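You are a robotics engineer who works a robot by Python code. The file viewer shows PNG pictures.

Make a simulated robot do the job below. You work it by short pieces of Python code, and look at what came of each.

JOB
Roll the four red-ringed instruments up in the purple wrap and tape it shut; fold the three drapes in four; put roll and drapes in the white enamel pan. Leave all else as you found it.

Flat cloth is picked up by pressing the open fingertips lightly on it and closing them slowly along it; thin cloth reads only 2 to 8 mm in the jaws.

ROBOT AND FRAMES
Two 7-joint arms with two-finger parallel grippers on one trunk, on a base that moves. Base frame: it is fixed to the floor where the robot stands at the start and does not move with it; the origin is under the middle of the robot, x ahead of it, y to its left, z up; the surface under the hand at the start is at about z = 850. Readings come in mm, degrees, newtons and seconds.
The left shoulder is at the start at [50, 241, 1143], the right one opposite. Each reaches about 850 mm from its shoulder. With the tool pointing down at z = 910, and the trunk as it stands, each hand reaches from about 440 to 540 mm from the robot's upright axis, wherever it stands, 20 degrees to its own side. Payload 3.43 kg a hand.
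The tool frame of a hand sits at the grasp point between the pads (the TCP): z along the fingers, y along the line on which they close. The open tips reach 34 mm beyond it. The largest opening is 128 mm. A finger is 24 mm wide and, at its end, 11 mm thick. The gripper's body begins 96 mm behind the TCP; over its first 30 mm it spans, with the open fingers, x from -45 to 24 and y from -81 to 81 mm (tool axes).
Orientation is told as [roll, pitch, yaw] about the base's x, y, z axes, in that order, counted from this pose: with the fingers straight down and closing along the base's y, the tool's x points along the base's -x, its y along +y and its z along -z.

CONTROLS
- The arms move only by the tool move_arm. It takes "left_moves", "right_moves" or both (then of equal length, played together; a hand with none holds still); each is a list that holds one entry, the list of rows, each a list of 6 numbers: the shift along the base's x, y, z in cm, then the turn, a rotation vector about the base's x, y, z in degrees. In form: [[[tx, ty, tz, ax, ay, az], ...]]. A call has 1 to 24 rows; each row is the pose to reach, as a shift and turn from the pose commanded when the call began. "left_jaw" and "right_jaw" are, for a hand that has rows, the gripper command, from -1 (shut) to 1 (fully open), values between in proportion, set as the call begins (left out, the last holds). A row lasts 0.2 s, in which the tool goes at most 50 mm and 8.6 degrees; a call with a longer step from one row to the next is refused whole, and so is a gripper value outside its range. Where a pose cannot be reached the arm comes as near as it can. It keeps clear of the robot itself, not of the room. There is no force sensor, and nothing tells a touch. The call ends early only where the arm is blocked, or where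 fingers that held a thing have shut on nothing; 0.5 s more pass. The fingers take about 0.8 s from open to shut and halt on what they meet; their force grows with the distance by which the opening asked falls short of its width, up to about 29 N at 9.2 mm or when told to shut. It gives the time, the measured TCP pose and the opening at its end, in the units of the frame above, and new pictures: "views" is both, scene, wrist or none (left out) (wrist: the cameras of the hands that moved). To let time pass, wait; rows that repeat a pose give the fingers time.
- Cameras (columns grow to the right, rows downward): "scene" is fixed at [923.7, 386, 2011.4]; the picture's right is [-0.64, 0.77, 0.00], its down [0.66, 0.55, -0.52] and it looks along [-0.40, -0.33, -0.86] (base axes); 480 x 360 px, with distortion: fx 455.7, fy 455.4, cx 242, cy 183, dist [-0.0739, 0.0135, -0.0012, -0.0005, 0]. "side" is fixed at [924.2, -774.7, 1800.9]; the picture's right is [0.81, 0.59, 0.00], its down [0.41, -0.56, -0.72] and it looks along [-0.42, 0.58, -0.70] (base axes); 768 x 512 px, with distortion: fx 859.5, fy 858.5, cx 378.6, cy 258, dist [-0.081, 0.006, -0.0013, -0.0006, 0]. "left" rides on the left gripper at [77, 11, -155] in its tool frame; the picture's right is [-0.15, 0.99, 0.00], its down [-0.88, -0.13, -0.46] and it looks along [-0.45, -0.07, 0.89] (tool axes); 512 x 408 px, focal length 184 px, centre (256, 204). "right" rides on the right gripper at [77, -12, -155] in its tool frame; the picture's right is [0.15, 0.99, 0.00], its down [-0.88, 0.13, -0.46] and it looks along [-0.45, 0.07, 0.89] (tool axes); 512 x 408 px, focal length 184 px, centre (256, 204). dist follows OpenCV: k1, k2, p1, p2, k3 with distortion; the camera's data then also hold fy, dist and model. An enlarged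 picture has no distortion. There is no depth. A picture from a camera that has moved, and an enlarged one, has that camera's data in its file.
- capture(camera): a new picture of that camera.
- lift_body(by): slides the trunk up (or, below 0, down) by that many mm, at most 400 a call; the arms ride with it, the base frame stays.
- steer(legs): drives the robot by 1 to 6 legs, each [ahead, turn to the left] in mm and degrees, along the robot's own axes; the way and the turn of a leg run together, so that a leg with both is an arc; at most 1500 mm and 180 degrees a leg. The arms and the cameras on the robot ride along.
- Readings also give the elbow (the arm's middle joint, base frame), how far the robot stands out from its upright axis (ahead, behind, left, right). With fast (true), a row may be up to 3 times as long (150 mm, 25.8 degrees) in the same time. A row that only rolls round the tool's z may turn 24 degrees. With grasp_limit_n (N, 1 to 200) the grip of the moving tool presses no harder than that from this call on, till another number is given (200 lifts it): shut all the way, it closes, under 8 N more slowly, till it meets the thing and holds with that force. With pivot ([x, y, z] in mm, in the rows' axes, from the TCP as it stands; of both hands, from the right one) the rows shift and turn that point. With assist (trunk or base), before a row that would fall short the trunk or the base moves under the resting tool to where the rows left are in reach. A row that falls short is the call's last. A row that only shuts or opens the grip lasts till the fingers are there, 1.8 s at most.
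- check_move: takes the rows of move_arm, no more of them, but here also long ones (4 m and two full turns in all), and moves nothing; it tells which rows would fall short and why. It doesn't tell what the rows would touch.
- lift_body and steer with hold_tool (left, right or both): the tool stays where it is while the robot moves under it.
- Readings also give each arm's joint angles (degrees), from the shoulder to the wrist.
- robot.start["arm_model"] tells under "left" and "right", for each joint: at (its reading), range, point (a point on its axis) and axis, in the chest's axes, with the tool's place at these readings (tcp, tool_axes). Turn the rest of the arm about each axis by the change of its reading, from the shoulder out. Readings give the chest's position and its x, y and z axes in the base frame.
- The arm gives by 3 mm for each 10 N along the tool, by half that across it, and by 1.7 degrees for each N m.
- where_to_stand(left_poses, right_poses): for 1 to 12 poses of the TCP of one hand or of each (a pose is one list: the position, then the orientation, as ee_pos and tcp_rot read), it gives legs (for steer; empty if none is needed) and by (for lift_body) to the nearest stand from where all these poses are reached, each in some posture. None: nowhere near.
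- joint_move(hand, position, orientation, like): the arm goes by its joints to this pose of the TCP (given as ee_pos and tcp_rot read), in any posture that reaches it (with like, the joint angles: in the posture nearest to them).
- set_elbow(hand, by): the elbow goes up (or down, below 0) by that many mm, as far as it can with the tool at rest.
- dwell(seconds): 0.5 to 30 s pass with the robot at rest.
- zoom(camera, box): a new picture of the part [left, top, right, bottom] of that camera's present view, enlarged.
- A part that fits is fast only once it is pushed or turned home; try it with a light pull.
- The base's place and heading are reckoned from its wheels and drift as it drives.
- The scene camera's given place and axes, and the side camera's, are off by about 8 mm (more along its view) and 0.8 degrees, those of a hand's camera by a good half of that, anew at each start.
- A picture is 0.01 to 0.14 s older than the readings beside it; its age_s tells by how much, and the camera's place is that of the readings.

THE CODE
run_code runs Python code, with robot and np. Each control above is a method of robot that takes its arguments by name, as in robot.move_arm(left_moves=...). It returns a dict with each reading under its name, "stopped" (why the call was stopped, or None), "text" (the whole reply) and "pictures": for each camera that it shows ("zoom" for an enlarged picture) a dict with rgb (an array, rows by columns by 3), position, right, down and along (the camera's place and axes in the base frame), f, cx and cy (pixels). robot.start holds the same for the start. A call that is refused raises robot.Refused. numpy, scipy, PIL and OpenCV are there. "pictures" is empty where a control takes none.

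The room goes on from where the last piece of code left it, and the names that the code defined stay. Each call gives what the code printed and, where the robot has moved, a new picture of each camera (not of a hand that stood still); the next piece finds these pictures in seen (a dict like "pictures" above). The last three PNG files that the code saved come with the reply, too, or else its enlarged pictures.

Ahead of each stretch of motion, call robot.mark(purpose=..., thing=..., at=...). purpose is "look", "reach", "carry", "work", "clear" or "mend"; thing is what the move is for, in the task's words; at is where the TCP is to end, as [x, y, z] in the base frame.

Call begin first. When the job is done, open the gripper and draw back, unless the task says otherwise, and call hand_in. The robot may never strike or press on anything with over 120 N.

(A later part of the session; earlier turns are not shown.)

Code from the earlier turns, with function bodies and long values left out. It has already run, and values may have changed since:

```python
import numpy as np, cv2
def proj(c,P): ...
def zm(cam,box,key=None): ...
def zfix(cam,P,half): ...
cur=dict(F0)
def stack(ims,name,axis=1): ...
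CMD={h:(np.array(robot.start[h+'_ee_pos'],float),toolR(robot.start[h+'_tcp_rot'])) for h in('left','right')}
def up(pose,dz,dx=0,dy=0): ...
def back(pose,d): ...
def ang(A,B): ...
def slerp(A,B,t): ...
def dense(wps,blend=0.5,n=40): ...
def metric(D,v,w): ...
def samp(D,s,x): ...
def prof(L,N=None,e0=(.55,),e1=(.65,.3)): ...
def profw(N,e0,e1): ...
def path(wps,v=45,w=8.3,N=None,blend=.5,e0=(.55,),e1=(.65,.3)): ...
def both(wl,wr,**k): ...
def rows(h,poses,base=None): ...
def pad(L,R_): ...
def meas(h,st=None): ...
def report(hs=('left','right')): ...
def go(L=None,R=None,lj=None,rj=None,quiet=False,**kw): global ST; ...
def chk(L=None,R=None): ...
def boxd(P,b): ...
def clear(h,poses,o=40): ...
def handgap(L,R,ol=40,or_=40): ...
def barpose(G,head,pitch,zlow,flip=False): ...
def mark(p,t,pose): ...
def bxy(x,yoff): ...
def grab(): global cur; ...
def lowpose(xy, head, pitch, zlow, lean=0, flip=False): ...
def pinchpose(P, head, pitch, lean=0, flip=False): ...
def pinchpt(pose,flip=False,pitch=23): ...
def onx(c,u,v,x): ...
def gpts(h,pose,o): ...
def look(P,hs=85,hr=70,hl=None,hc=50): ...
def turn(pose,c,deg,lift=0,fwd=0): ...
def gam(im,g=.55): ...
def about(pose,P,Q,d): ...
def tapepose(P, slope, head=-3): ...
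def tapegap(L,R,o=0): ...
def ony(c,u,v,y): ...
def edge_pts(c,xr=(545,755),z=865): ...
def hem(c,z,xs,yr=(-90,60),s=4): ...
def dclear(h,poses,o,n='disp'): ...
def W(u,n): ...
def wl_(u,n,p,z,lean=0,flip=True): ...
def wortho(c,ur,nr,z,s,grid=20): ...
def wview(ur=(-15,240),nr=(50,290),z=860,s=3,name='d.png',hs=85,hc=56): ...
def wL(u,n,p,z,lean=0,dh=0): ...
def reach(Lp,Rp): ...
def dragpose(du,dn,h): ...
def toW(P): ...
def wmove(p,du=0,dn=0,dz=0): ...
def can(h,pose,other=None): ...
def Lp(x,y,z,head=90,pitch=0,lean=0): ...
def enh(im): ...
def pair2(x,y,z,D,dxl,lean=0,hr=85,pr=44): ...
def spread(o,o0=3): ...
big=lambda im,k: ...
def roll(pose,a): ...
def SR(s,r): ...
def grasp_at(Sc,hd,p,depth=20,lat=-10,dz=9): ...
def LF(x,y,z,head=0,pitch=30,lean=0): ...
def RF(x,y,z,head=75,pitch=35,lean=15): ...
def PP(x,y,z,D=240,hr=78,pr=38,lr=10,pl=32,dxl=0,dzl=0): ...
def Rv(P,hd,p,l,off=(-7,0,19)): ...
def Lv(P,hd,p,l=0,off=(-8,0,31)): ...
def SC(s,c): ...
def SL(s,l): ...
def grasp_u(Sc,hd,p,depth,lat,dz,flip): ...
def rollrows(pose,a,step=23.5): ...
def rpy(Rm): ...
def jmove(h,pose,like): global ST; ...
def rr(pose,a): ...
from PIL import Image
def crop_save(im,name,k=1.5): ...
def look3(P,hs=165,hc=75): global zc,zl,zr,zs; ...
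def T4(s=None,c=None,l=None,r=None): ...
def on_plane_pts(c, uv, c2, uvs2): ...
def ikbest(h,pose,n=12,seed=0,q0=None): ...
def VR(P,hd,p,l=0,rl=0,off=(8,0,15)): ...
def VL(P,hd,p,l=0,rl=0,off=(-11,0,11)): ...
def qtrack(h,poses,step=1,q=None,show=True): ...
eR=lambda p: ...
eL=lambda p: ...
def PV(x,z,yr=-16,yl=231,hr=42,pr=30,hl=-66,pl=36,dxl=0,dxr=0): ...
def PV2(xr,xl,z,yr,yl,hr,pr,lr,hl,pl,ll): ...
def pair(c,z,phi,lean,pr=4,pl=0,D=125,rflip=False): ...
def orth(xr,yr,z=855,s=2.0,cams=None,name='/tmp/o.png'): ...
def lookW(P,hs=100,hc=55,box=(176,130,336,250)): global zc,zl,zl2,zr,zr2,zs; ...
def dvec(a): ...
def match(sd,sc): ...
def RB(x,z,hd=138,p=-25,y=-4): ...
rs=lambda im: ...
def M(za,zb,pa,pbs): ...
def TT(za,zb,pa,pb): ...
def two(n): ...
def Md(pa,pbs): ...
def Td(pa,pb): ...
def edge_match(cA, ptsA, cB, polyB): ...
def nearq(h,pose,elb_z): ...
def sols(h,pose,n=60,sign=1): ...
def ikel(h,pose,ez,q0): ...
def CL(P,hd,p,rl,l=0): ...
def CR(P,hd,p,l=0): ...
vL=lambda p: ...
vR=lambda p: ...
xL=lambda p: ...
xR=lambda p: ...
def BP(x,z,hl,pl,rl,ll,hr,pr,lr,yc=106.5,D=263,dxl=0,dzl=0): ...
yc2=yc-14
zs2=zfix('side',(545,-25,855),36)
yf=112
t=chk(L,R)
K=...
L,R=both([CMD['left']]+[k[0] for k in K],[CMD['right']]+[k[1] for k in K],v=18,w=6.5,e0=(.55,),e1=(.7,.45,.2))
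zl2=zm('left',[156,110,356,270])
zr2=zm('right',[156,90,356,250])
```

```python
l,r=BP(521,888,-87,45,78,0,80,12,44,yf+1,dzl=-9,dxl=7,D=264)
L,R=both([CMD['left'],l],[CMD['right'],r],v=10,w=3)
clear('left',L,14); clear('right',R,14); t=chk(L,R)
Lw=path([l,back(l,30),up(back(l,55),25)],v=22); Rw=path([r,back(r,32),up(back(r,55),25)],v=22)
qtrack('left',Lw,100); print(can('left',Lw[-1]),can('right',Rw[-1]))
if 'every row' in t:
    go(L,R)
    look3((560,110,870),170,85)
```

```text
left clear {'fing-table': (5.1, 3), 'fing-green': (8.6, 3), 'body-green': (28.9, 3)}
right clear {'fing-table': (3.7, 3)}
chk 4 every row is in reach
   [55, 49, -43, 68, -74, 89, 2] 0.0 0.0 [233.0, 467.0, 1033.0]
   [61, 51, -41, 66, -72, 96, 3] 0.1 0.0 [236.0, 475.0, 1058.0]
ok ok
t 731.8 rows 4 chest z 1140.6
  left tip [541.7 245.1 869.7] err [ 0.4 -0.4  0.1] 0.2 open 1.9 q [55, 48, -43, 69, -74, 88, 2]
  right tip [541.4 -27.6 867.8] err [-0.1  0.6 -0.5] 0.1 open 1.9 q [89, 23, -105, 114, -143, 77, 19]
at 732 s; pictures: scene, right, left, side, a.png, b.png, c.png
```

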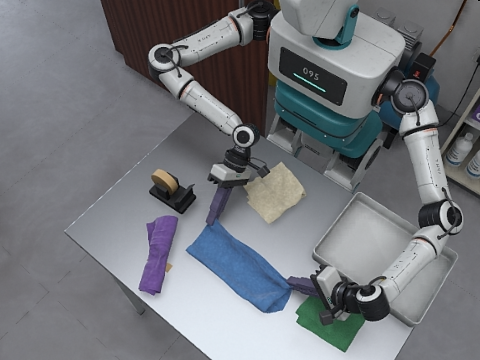

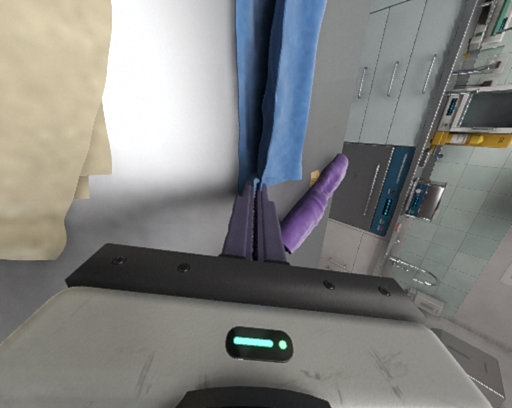

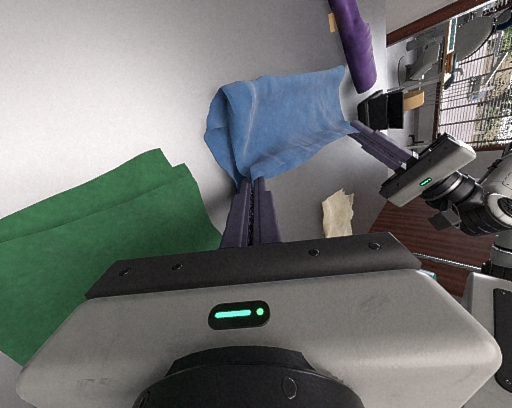

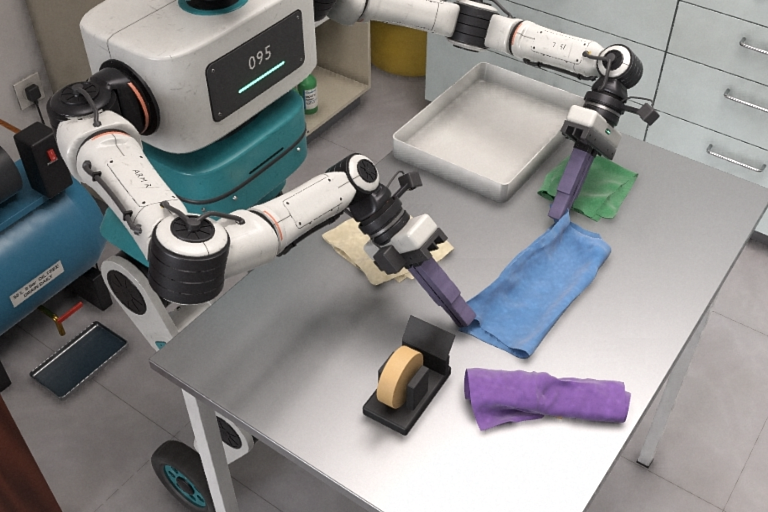

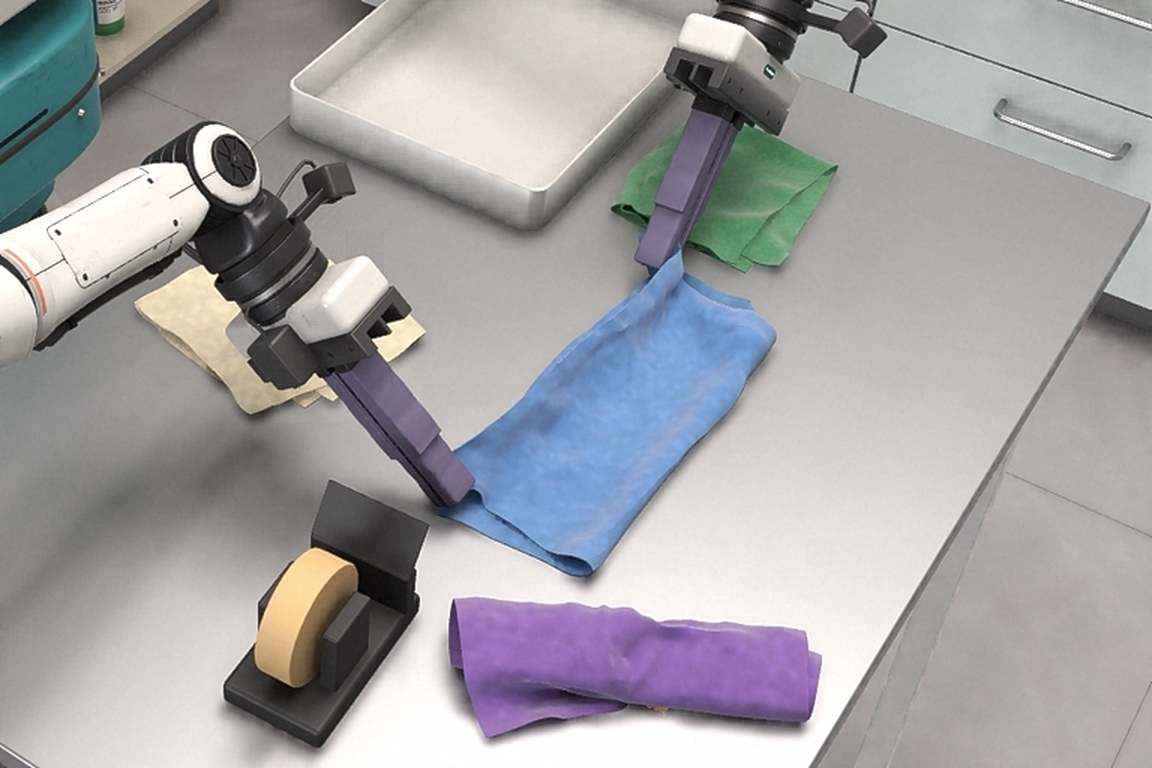

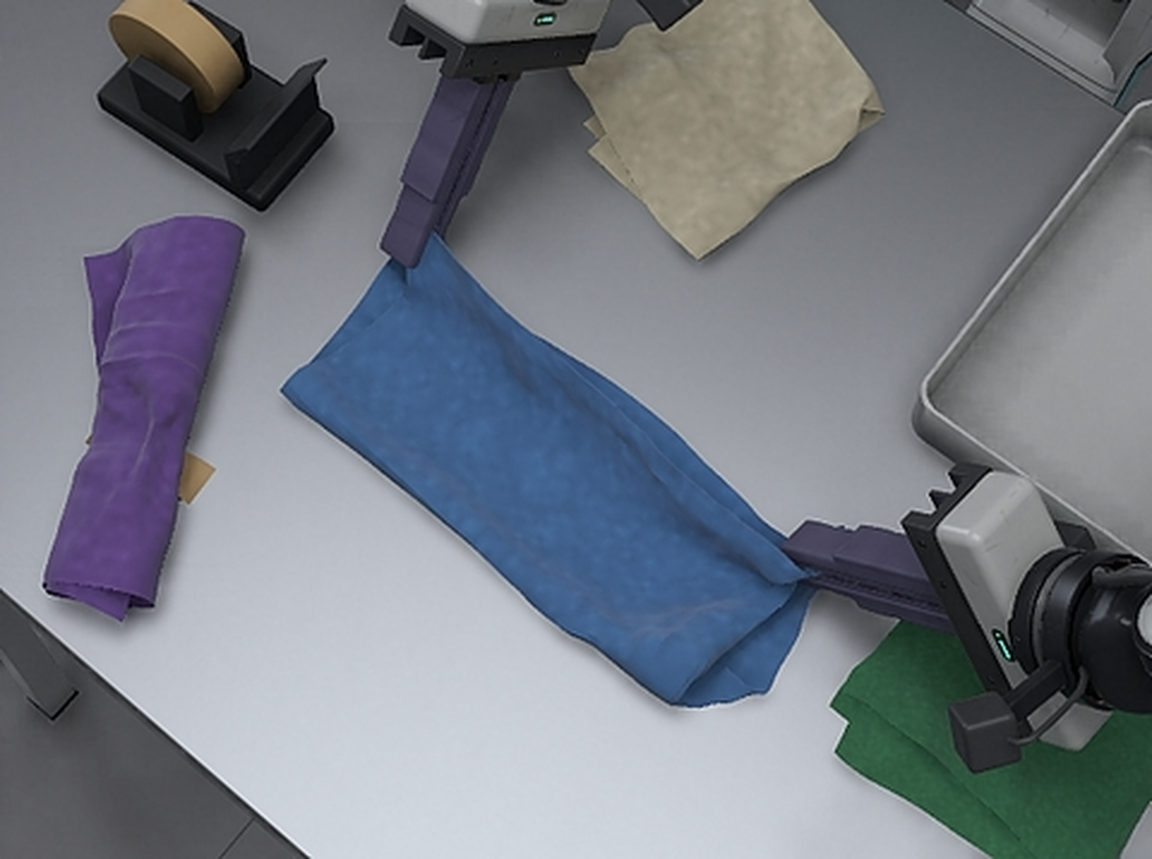

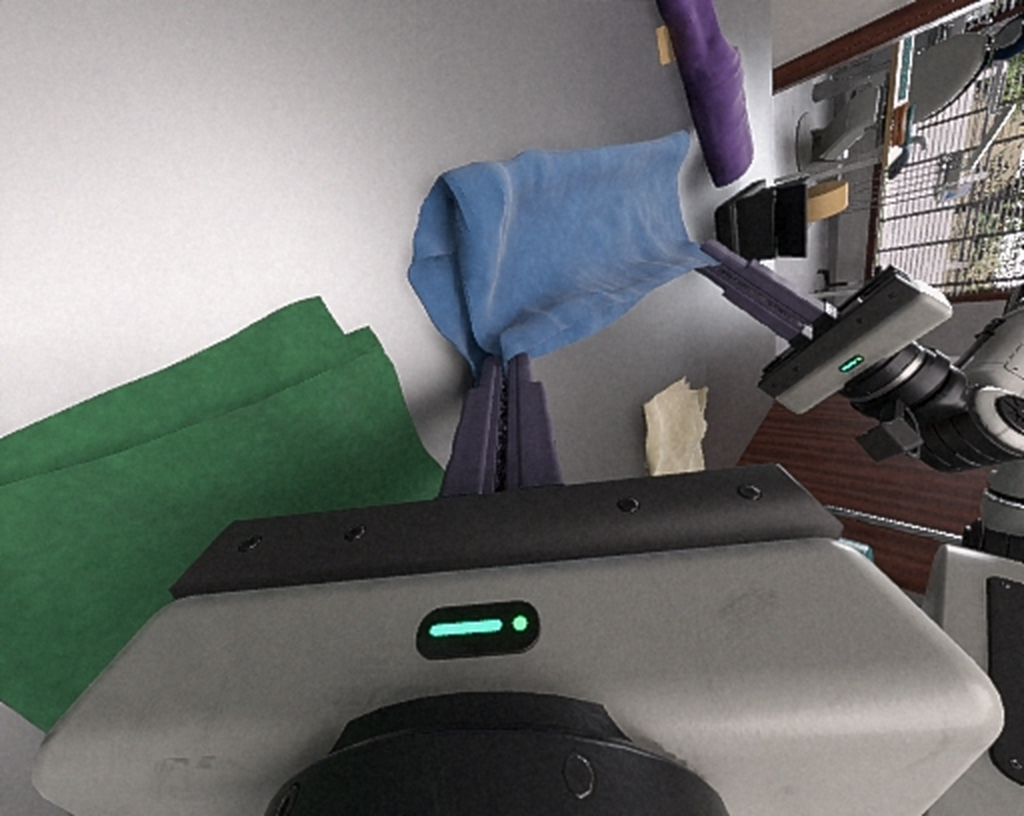

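```python
l,r=CMD['left'],CMD['right']
Lw=[l,l]+path([l,back(l,30),LF(548,282,930,-75,35,0) if False else up(back(l,50),35)],v=24)
Rw=[r,r]+path([r,back(r,30),RF(510,-32,925,75,10,30)],v=24,w=6)
t=chk(Lw,Rw)
if 'every row' in t:
    mark('clear','blue drape',Rw[-1])
    go(Lw,Rw,lj=15,rj=15)
    look3((585,110,860),170,85)
    orth((480,700),(-70,300),z=855,s=2.2)
```

```text
chk 8 every row is in reach
t 734.1 rows 8 chest z 1140.6
  left tip [539.6 281.4 940.2] err [0.1 0.6 0.2] 0.2 open 15.2 q [62, 51, -41, 66, -72, 96, 4]
  right tip [509.7 -31.5 925.6] err [-0.4  0.5  0.5] 0.3 open 14.8 q [96, 23, -93, 112, -117, 84, 13]
at 734 s; pictures: scene, right, left, side, b.png, c.png, o.png
```

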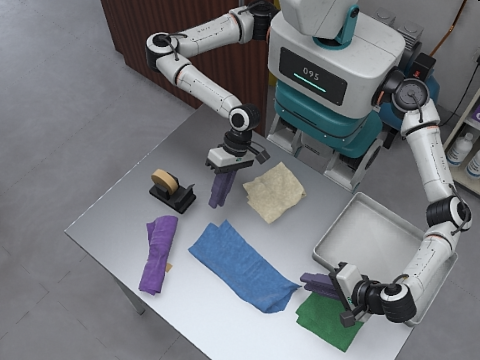

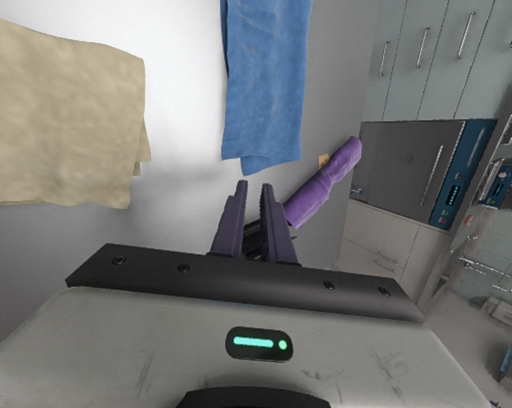

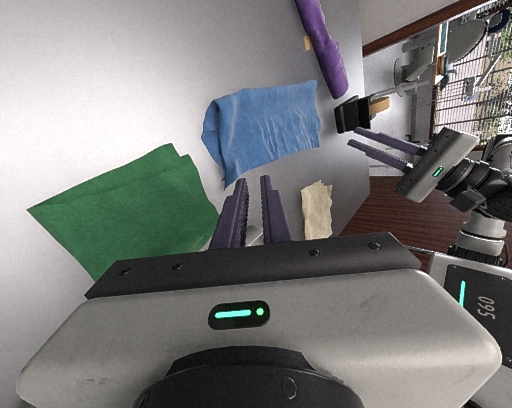

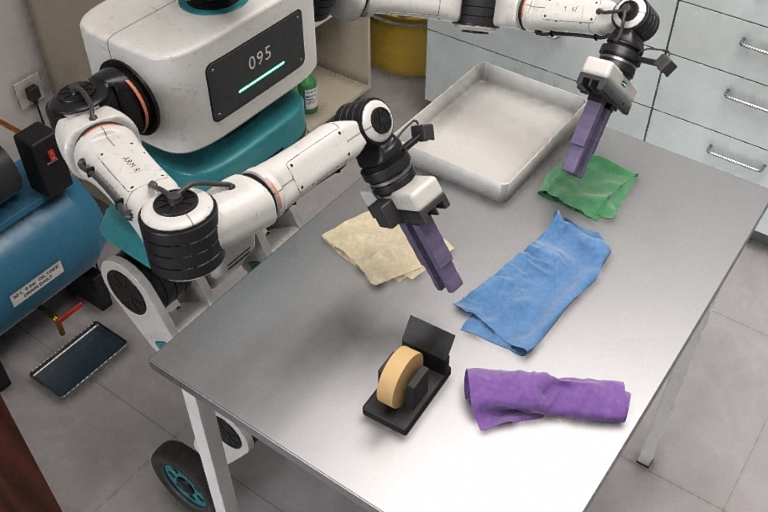

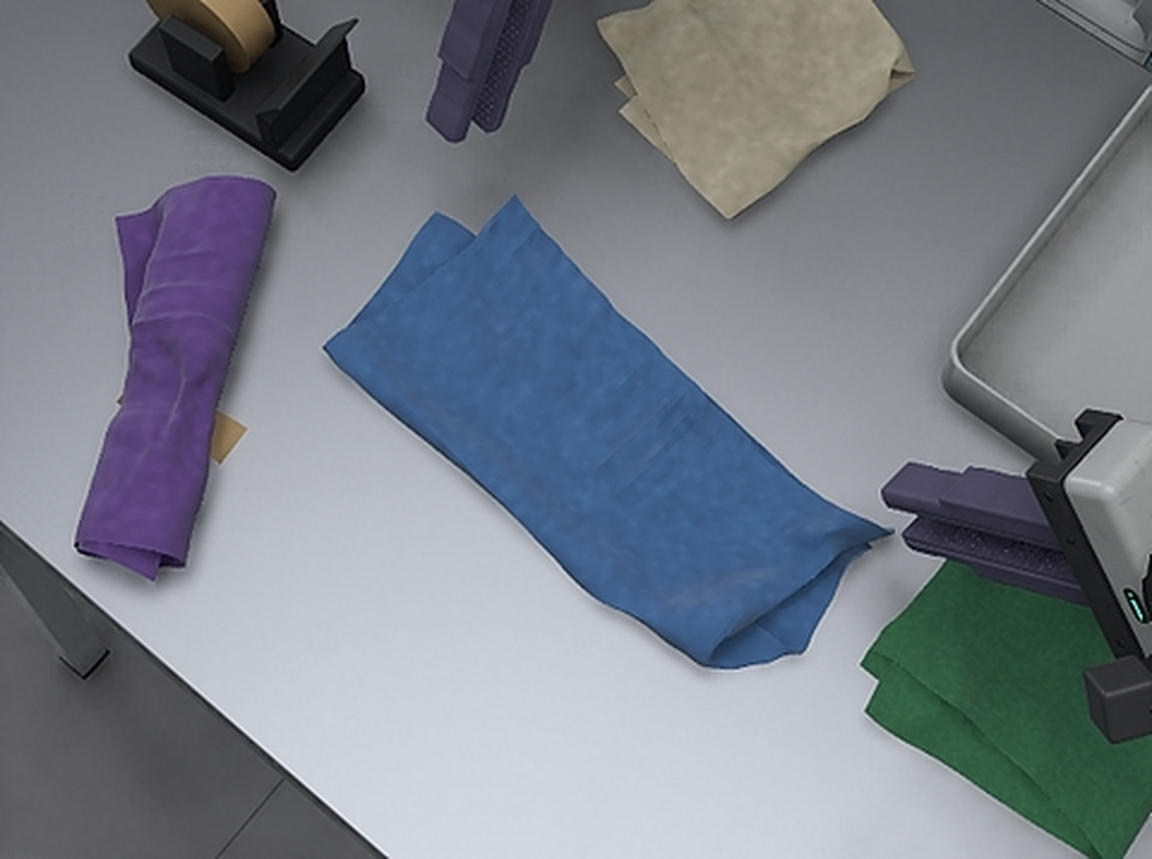

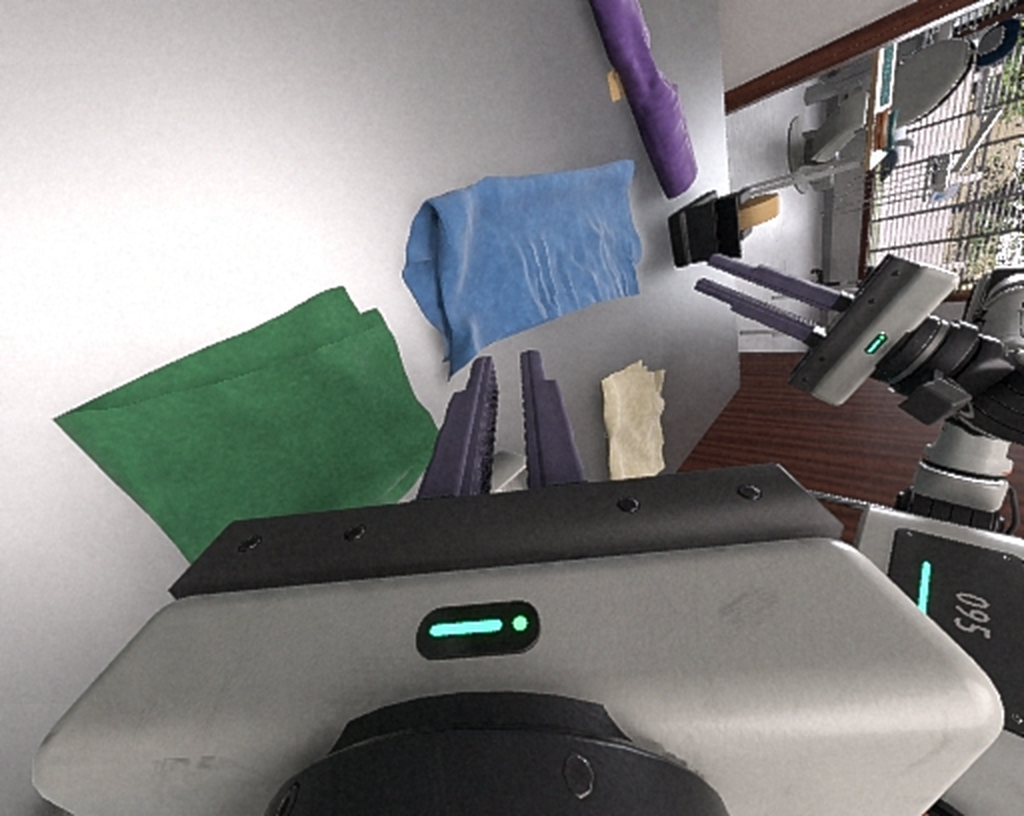

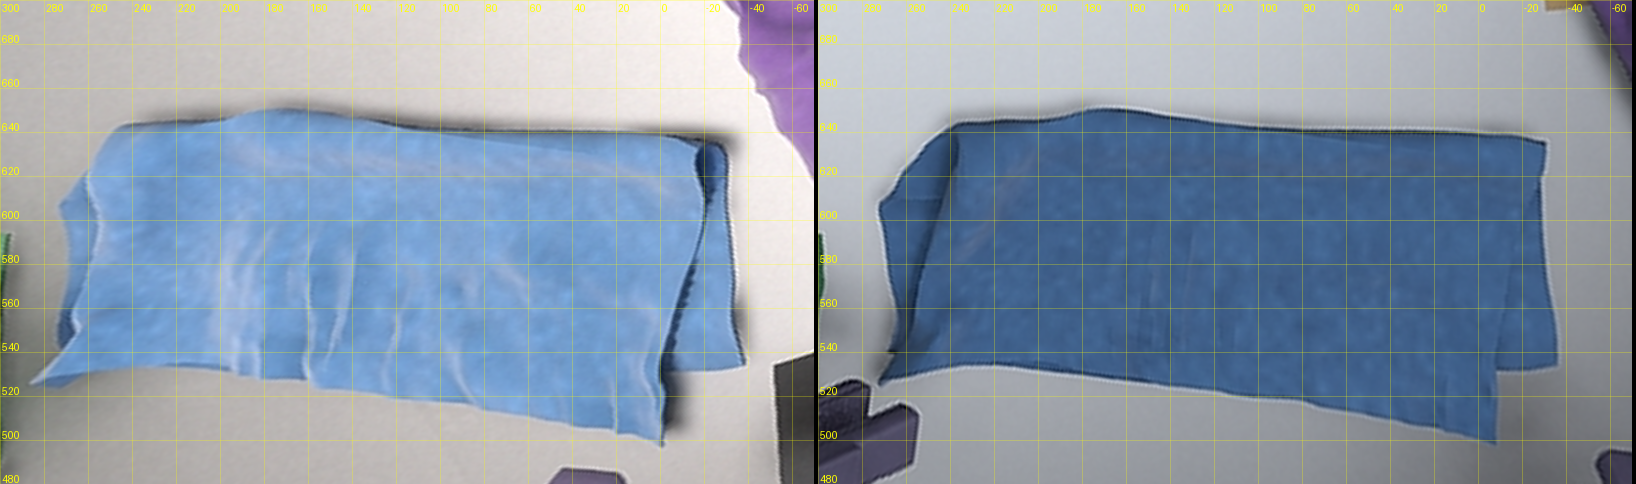

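```python
Gb=LF(585,120,851.0,-4,0)
wl=[CMD['left'],LF(570,190,935,-10,18),LF(585,122,890,-4,1),LF(585,120,868,-4,0),Gb]
Wr=RF(610,-120,990,27,45,0)
wr=[CMD['right'],RF(535,-60,1000,55,25,15),Wr]
L,R=both(wl,wr,v=40,w=8.3,e1=(.6,.35,.15))
chk(L,R); qtrack('left',L,3); qtrack('right',R,3); handgap(L,R,66,15); clear('right',R,15); clear('left',L,66)
for P,hd,p in (((385,370,868),90,45),((385,400,868),90,45),((385,385,868),85,45),((385,385,868),90,52),((330,385,880),90,45)):
    print(P,hd,p,can('right',RF(*P,hd,p,0),LF(560,480,1050,-20,20)))
```

```text
chk 11 every row is in reach
   [62, 52, -43, 71, -75, 94, 7] 0.0 0.0 [237.0, 475.0, 1062.0]
   [70, 47, -52, 90, -96, 91, 27] 0.0 0.0 [262.0, 458.0, 1077.0]
   [78, 26, -65, 79, -110, 100, 40] 0.0 0.0 [332.0, 362.0, 1093.0]
   [77, 15, -68, 60, -110, 100, 37] 0.2 0.0 [349.0, 301.0, 1084.0]
   [77, 15, -68, 60, -110, 99, 37] 0.0 0.0 [348.0, 301.0, 1081.0]
   [96, 25, -92, 111, -115, 84, 14] 0.0 0.0 [339.0, -352.0, 1172.0]
   [96, 34, -82, 107, -105, 80, 17] 0.0 0.0 [317.0, -397.0, 1173.0]
   [91, 42, -79, 108, -110, 70, 28] 0.0 0.0 [293.0, -435.0, 1150.0]
   [86, 47, -78, 107, -115, 63, 37] 0.1 0.0 [277.0, -453.0, 1132.0]
   [86, 47, -78, 107, -116, 62, 38] 0.0 0.0 [276.0, -454.0, 1131.0]
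handgap (np.float64(133.9), 7, 'body', 'fing')
right clear {}
left clear {'fing-table': (0.7, 10)}
(385, 370, 868) 90 45 the arm would meet the robot's body; short by 23.0 mm and 3.0 degrees;
(385, 400, 868) 90 45 the arm would meet the robot's body; short by 62.0 mm and 8.0 degrees;
(385, 385, 868) 85 45 the arm would meet the robot's body; short by 42.0 mm and 5.0 degrees;
(385, 385, 868) 90 52 the arm would meet the robot's body; short by 17.0 mm and 2.0 degrees;
(330, 385, 880) 90 45 the arm would meet the robot's body; short by 36.0 mm and 4.0 degrees;
at 734 s; pictures: scene, side
```

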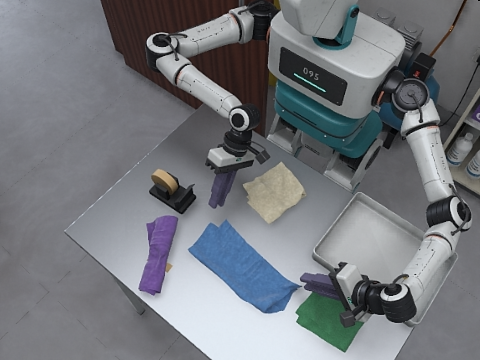

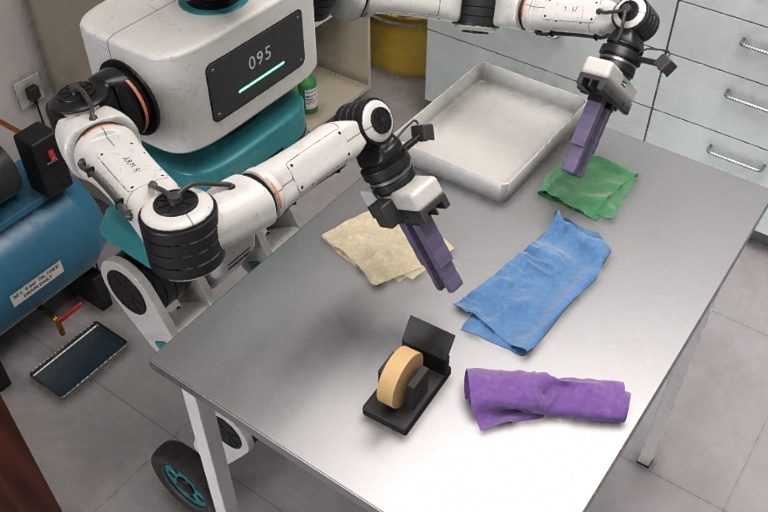

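```python
mark('reach','blue drape',Gb)
go(L,R,lj=66)
lookW((585,120,860),110,60)
```

```text
t 736.8 rows 11 chest z 1142.8
  left tip [584.9 119.9 852.1] err [-0.1 -0.1  1.1] 0.1 open 65.9 q [77, 15, -68, 60, -110, 99, 37]
  right tip [ 609.8 -120.   989.9] err [-0.3 -0.1 -0.1] 0.2 open 14.8 q [86, 47, -78, 108, -116, 62, 38]
at 737 s; pictures: scene, right, left, side, a.png, b.png, c.png
```

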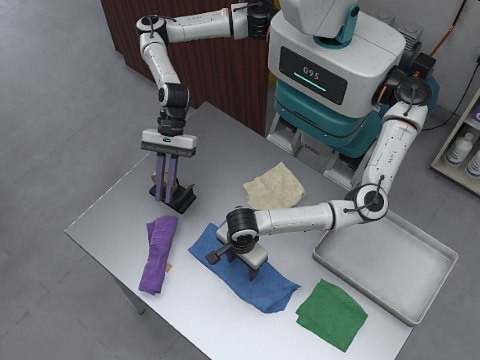

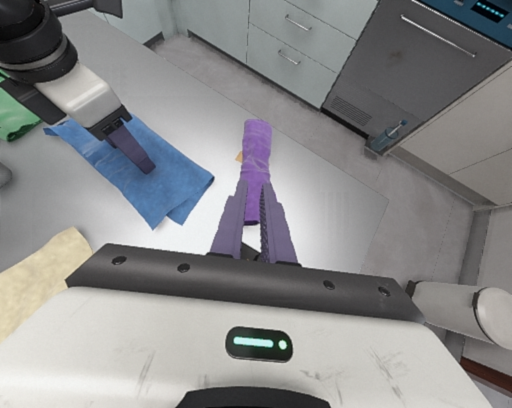

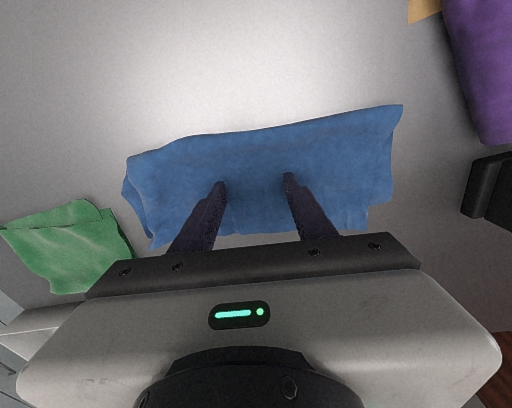

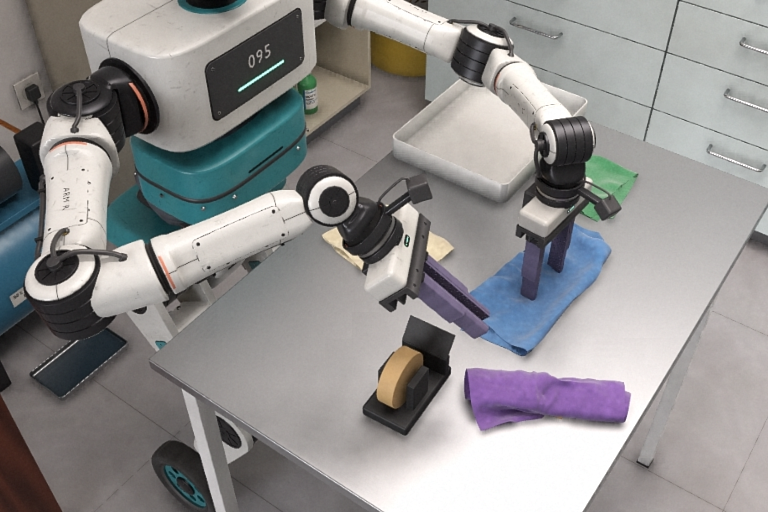

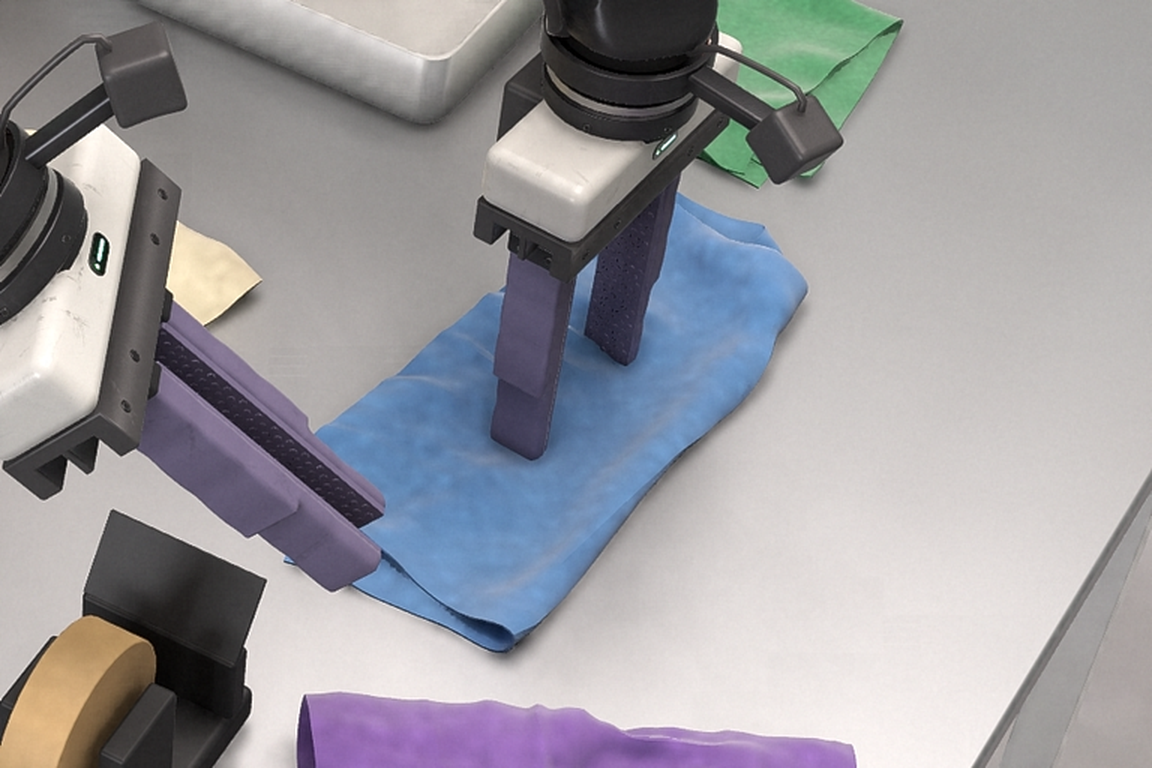

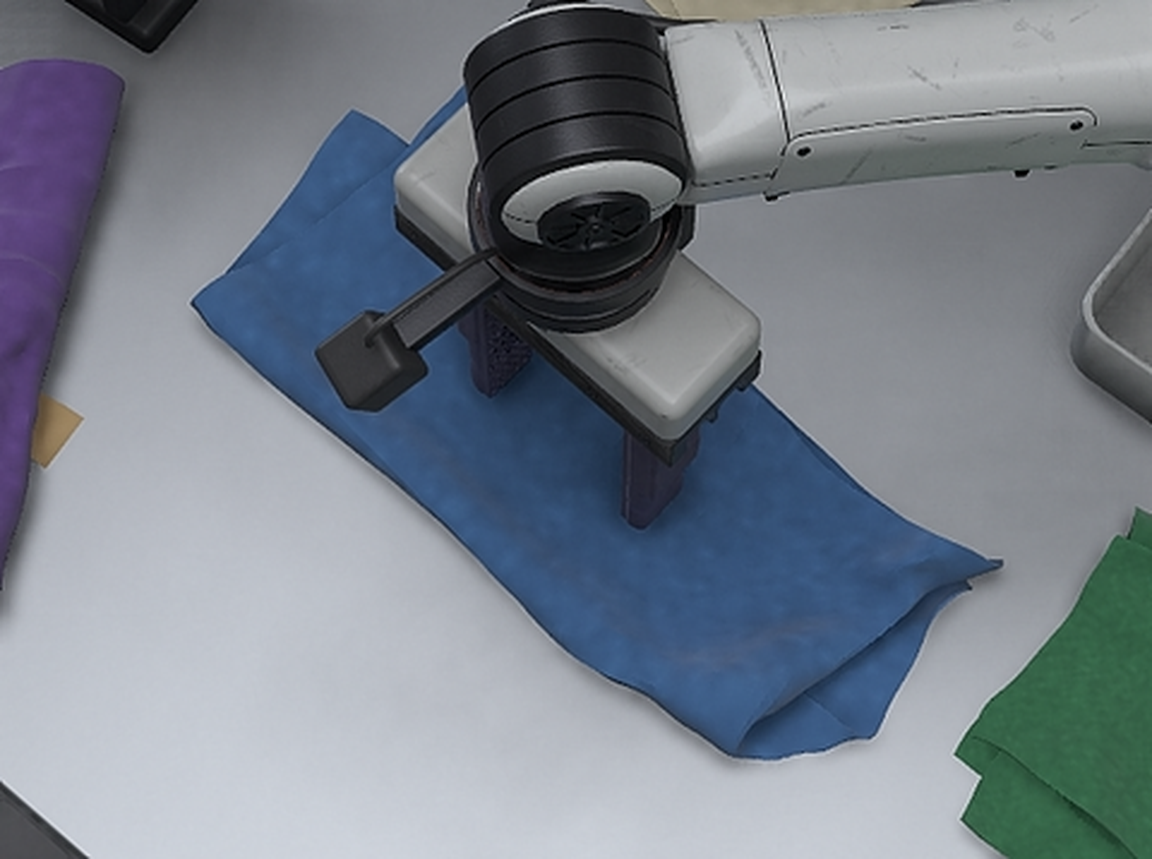

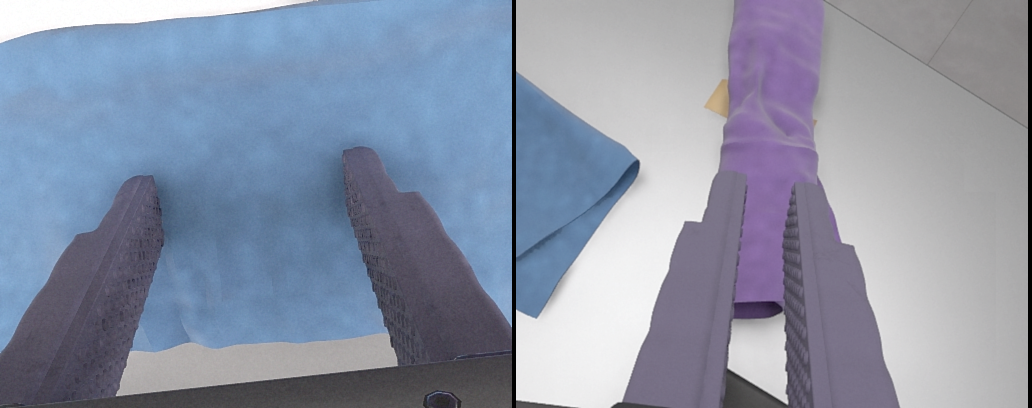

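```python
go(lj=0,grasp_limit_n=7.5)
lookW((585,120,865),100,55)
zr2=zm('right',[60,100,220,228]); stack([gam(zl2['rgb'],.7),gam(zr2['rgb'],.7)],'/tmp/c.png'); crop_save(np.array(Image.open('/tmp/c.png')),'/tmp/c.png',1.6)
```

```text
t 741.5 rows 1 chest z 1142.8
  left tip [584.9 119.6 852.4] err [-0.2 -0.3  1.4] 0.3 open 4.4 q [77, 15, -68, 60, -110, 99, 37]
at 742 s; pictures: scene, left, side, a.png, b.png, c.png
```

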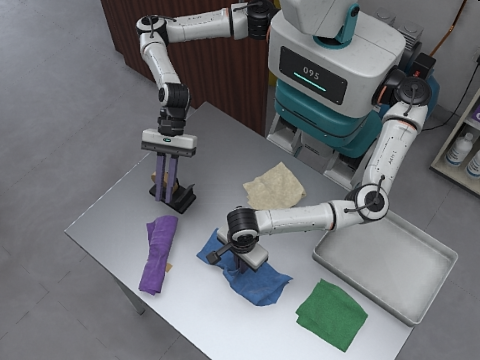

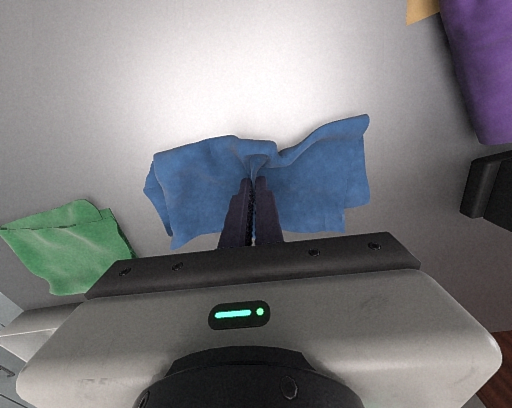

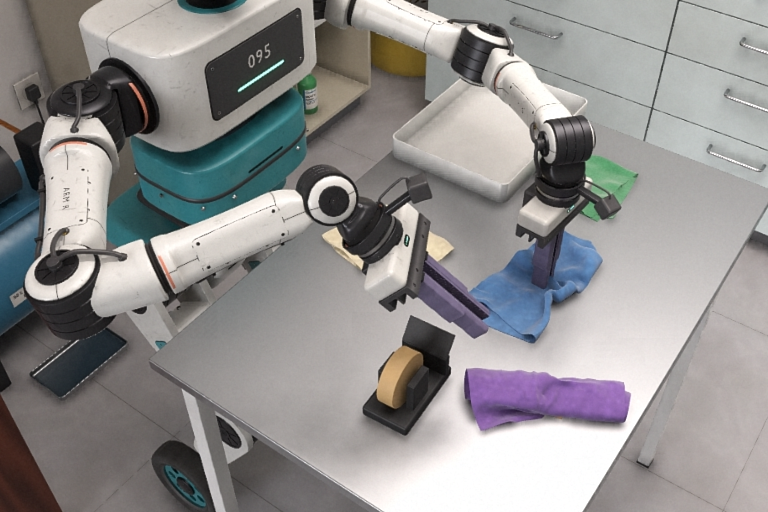

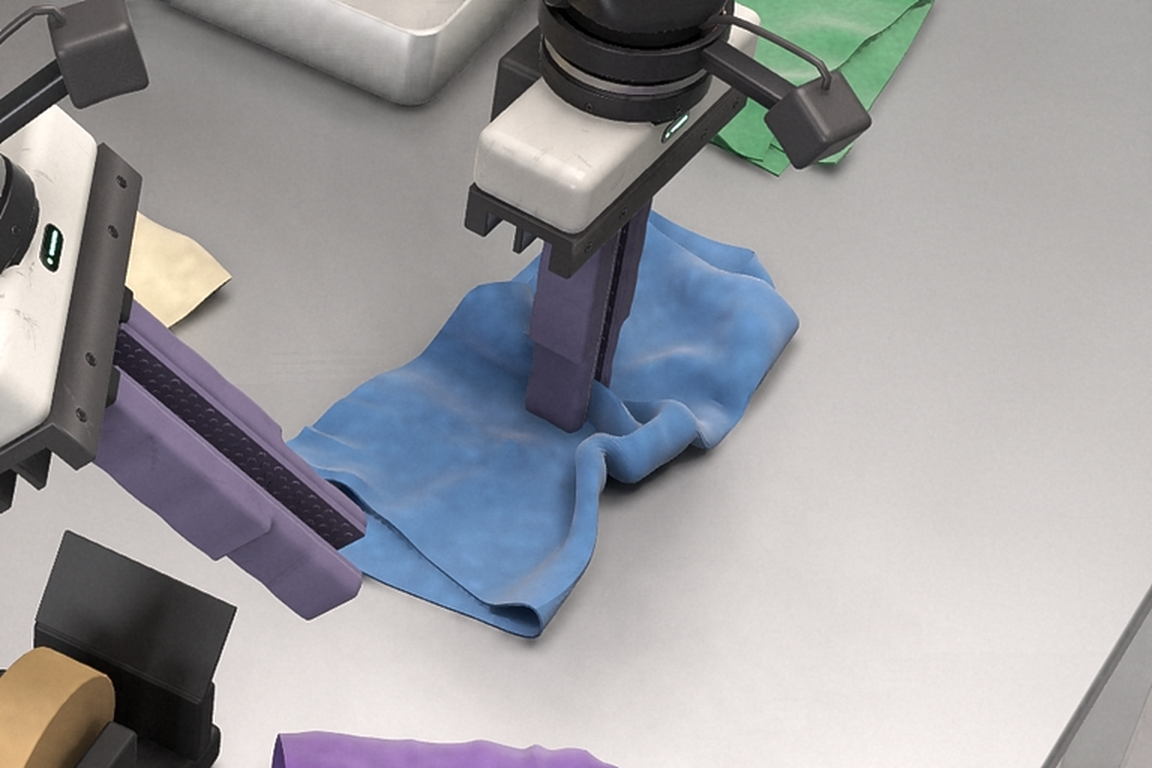

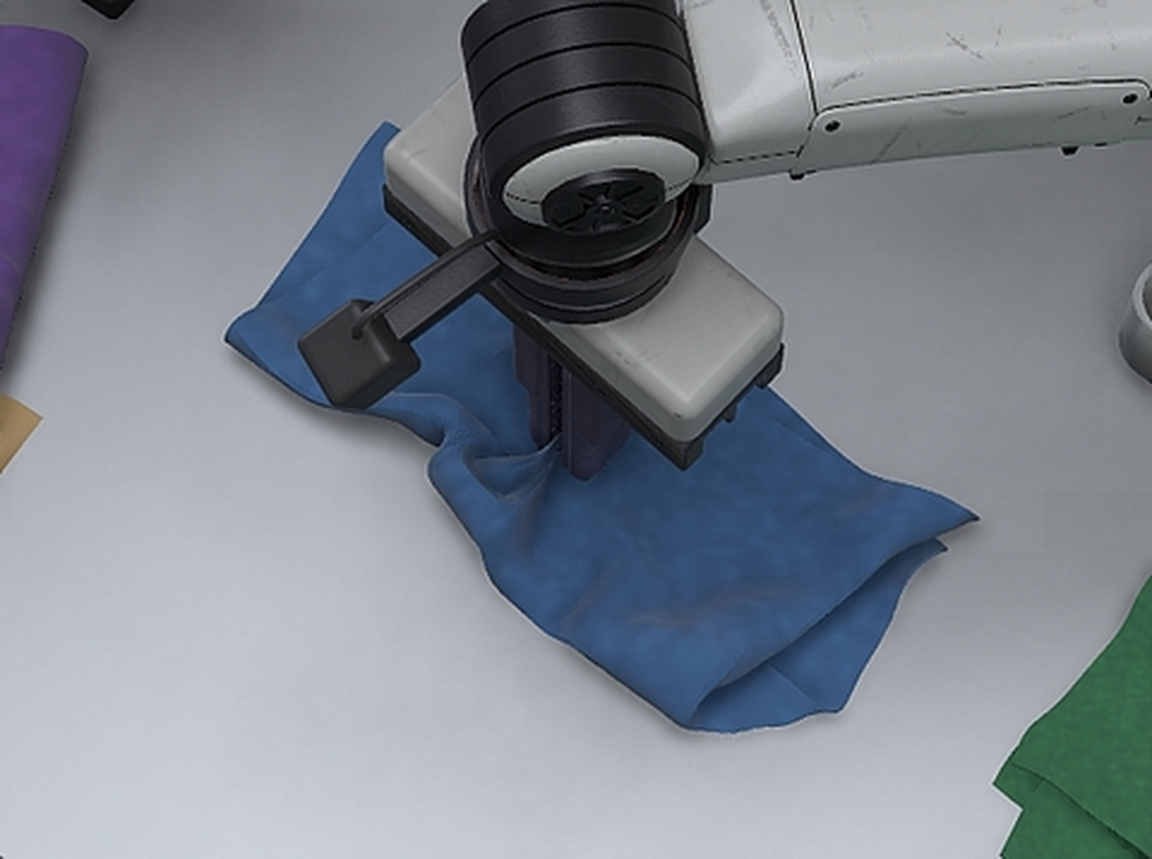

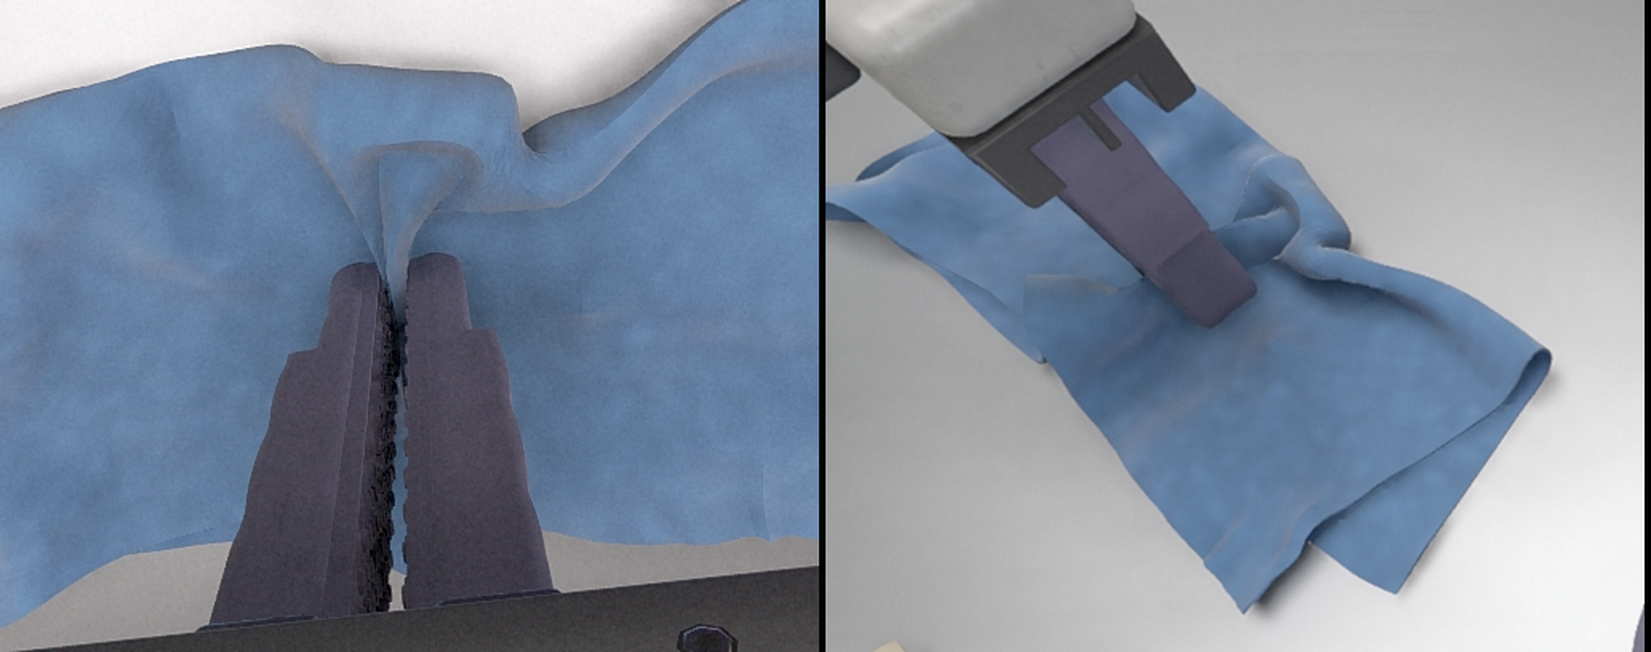

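```python
T=LF(575,75,995,-4,0)
L=path([CMD['left'],LF(585,118,900,-4,0),LF(580,100,965,-4,0),T],v=24,e0=(.4,.75),e1=(.7,.45,.2))
t=chk(L); handgap(L,[CMD['right']],5,15)
if 'every row' in t:
    mark('work','blue drape',T)
    go(L,lj=0,grasp_limit_n=15); robot.dwell(seconds=.6)
    lookW((575,75,930),110,60)
    u,v=proj(cur['right'],(575,75,930))[0]
    zr2=zm('right',[max(0,u-80),max(0,v-64),max(0,u-80)+160,max(0,v-64)+128]); stack([gam(zl2['rgb'],.7),gam(zr2['rgb'],.7)],'/tmp/c.png'); crop_save(np.array(Image.open('/tmp/c.png')),'/tmp/c.png',1.6)
```

```text
chk 9 every row is in reach
handgap (np.float64(94.2), 8, 'body', 'body')
t 743.8 rows 9 chest z 1142.0
  left tip [574.9  75.1 995.4] err [-0.2  0.2  0.4] 0.3 open 4.4 q [98, 8, -78, 53, -92, 105, 41]
at 745 s; pictures: scene, left, side, a.png, b.png, c.png
```

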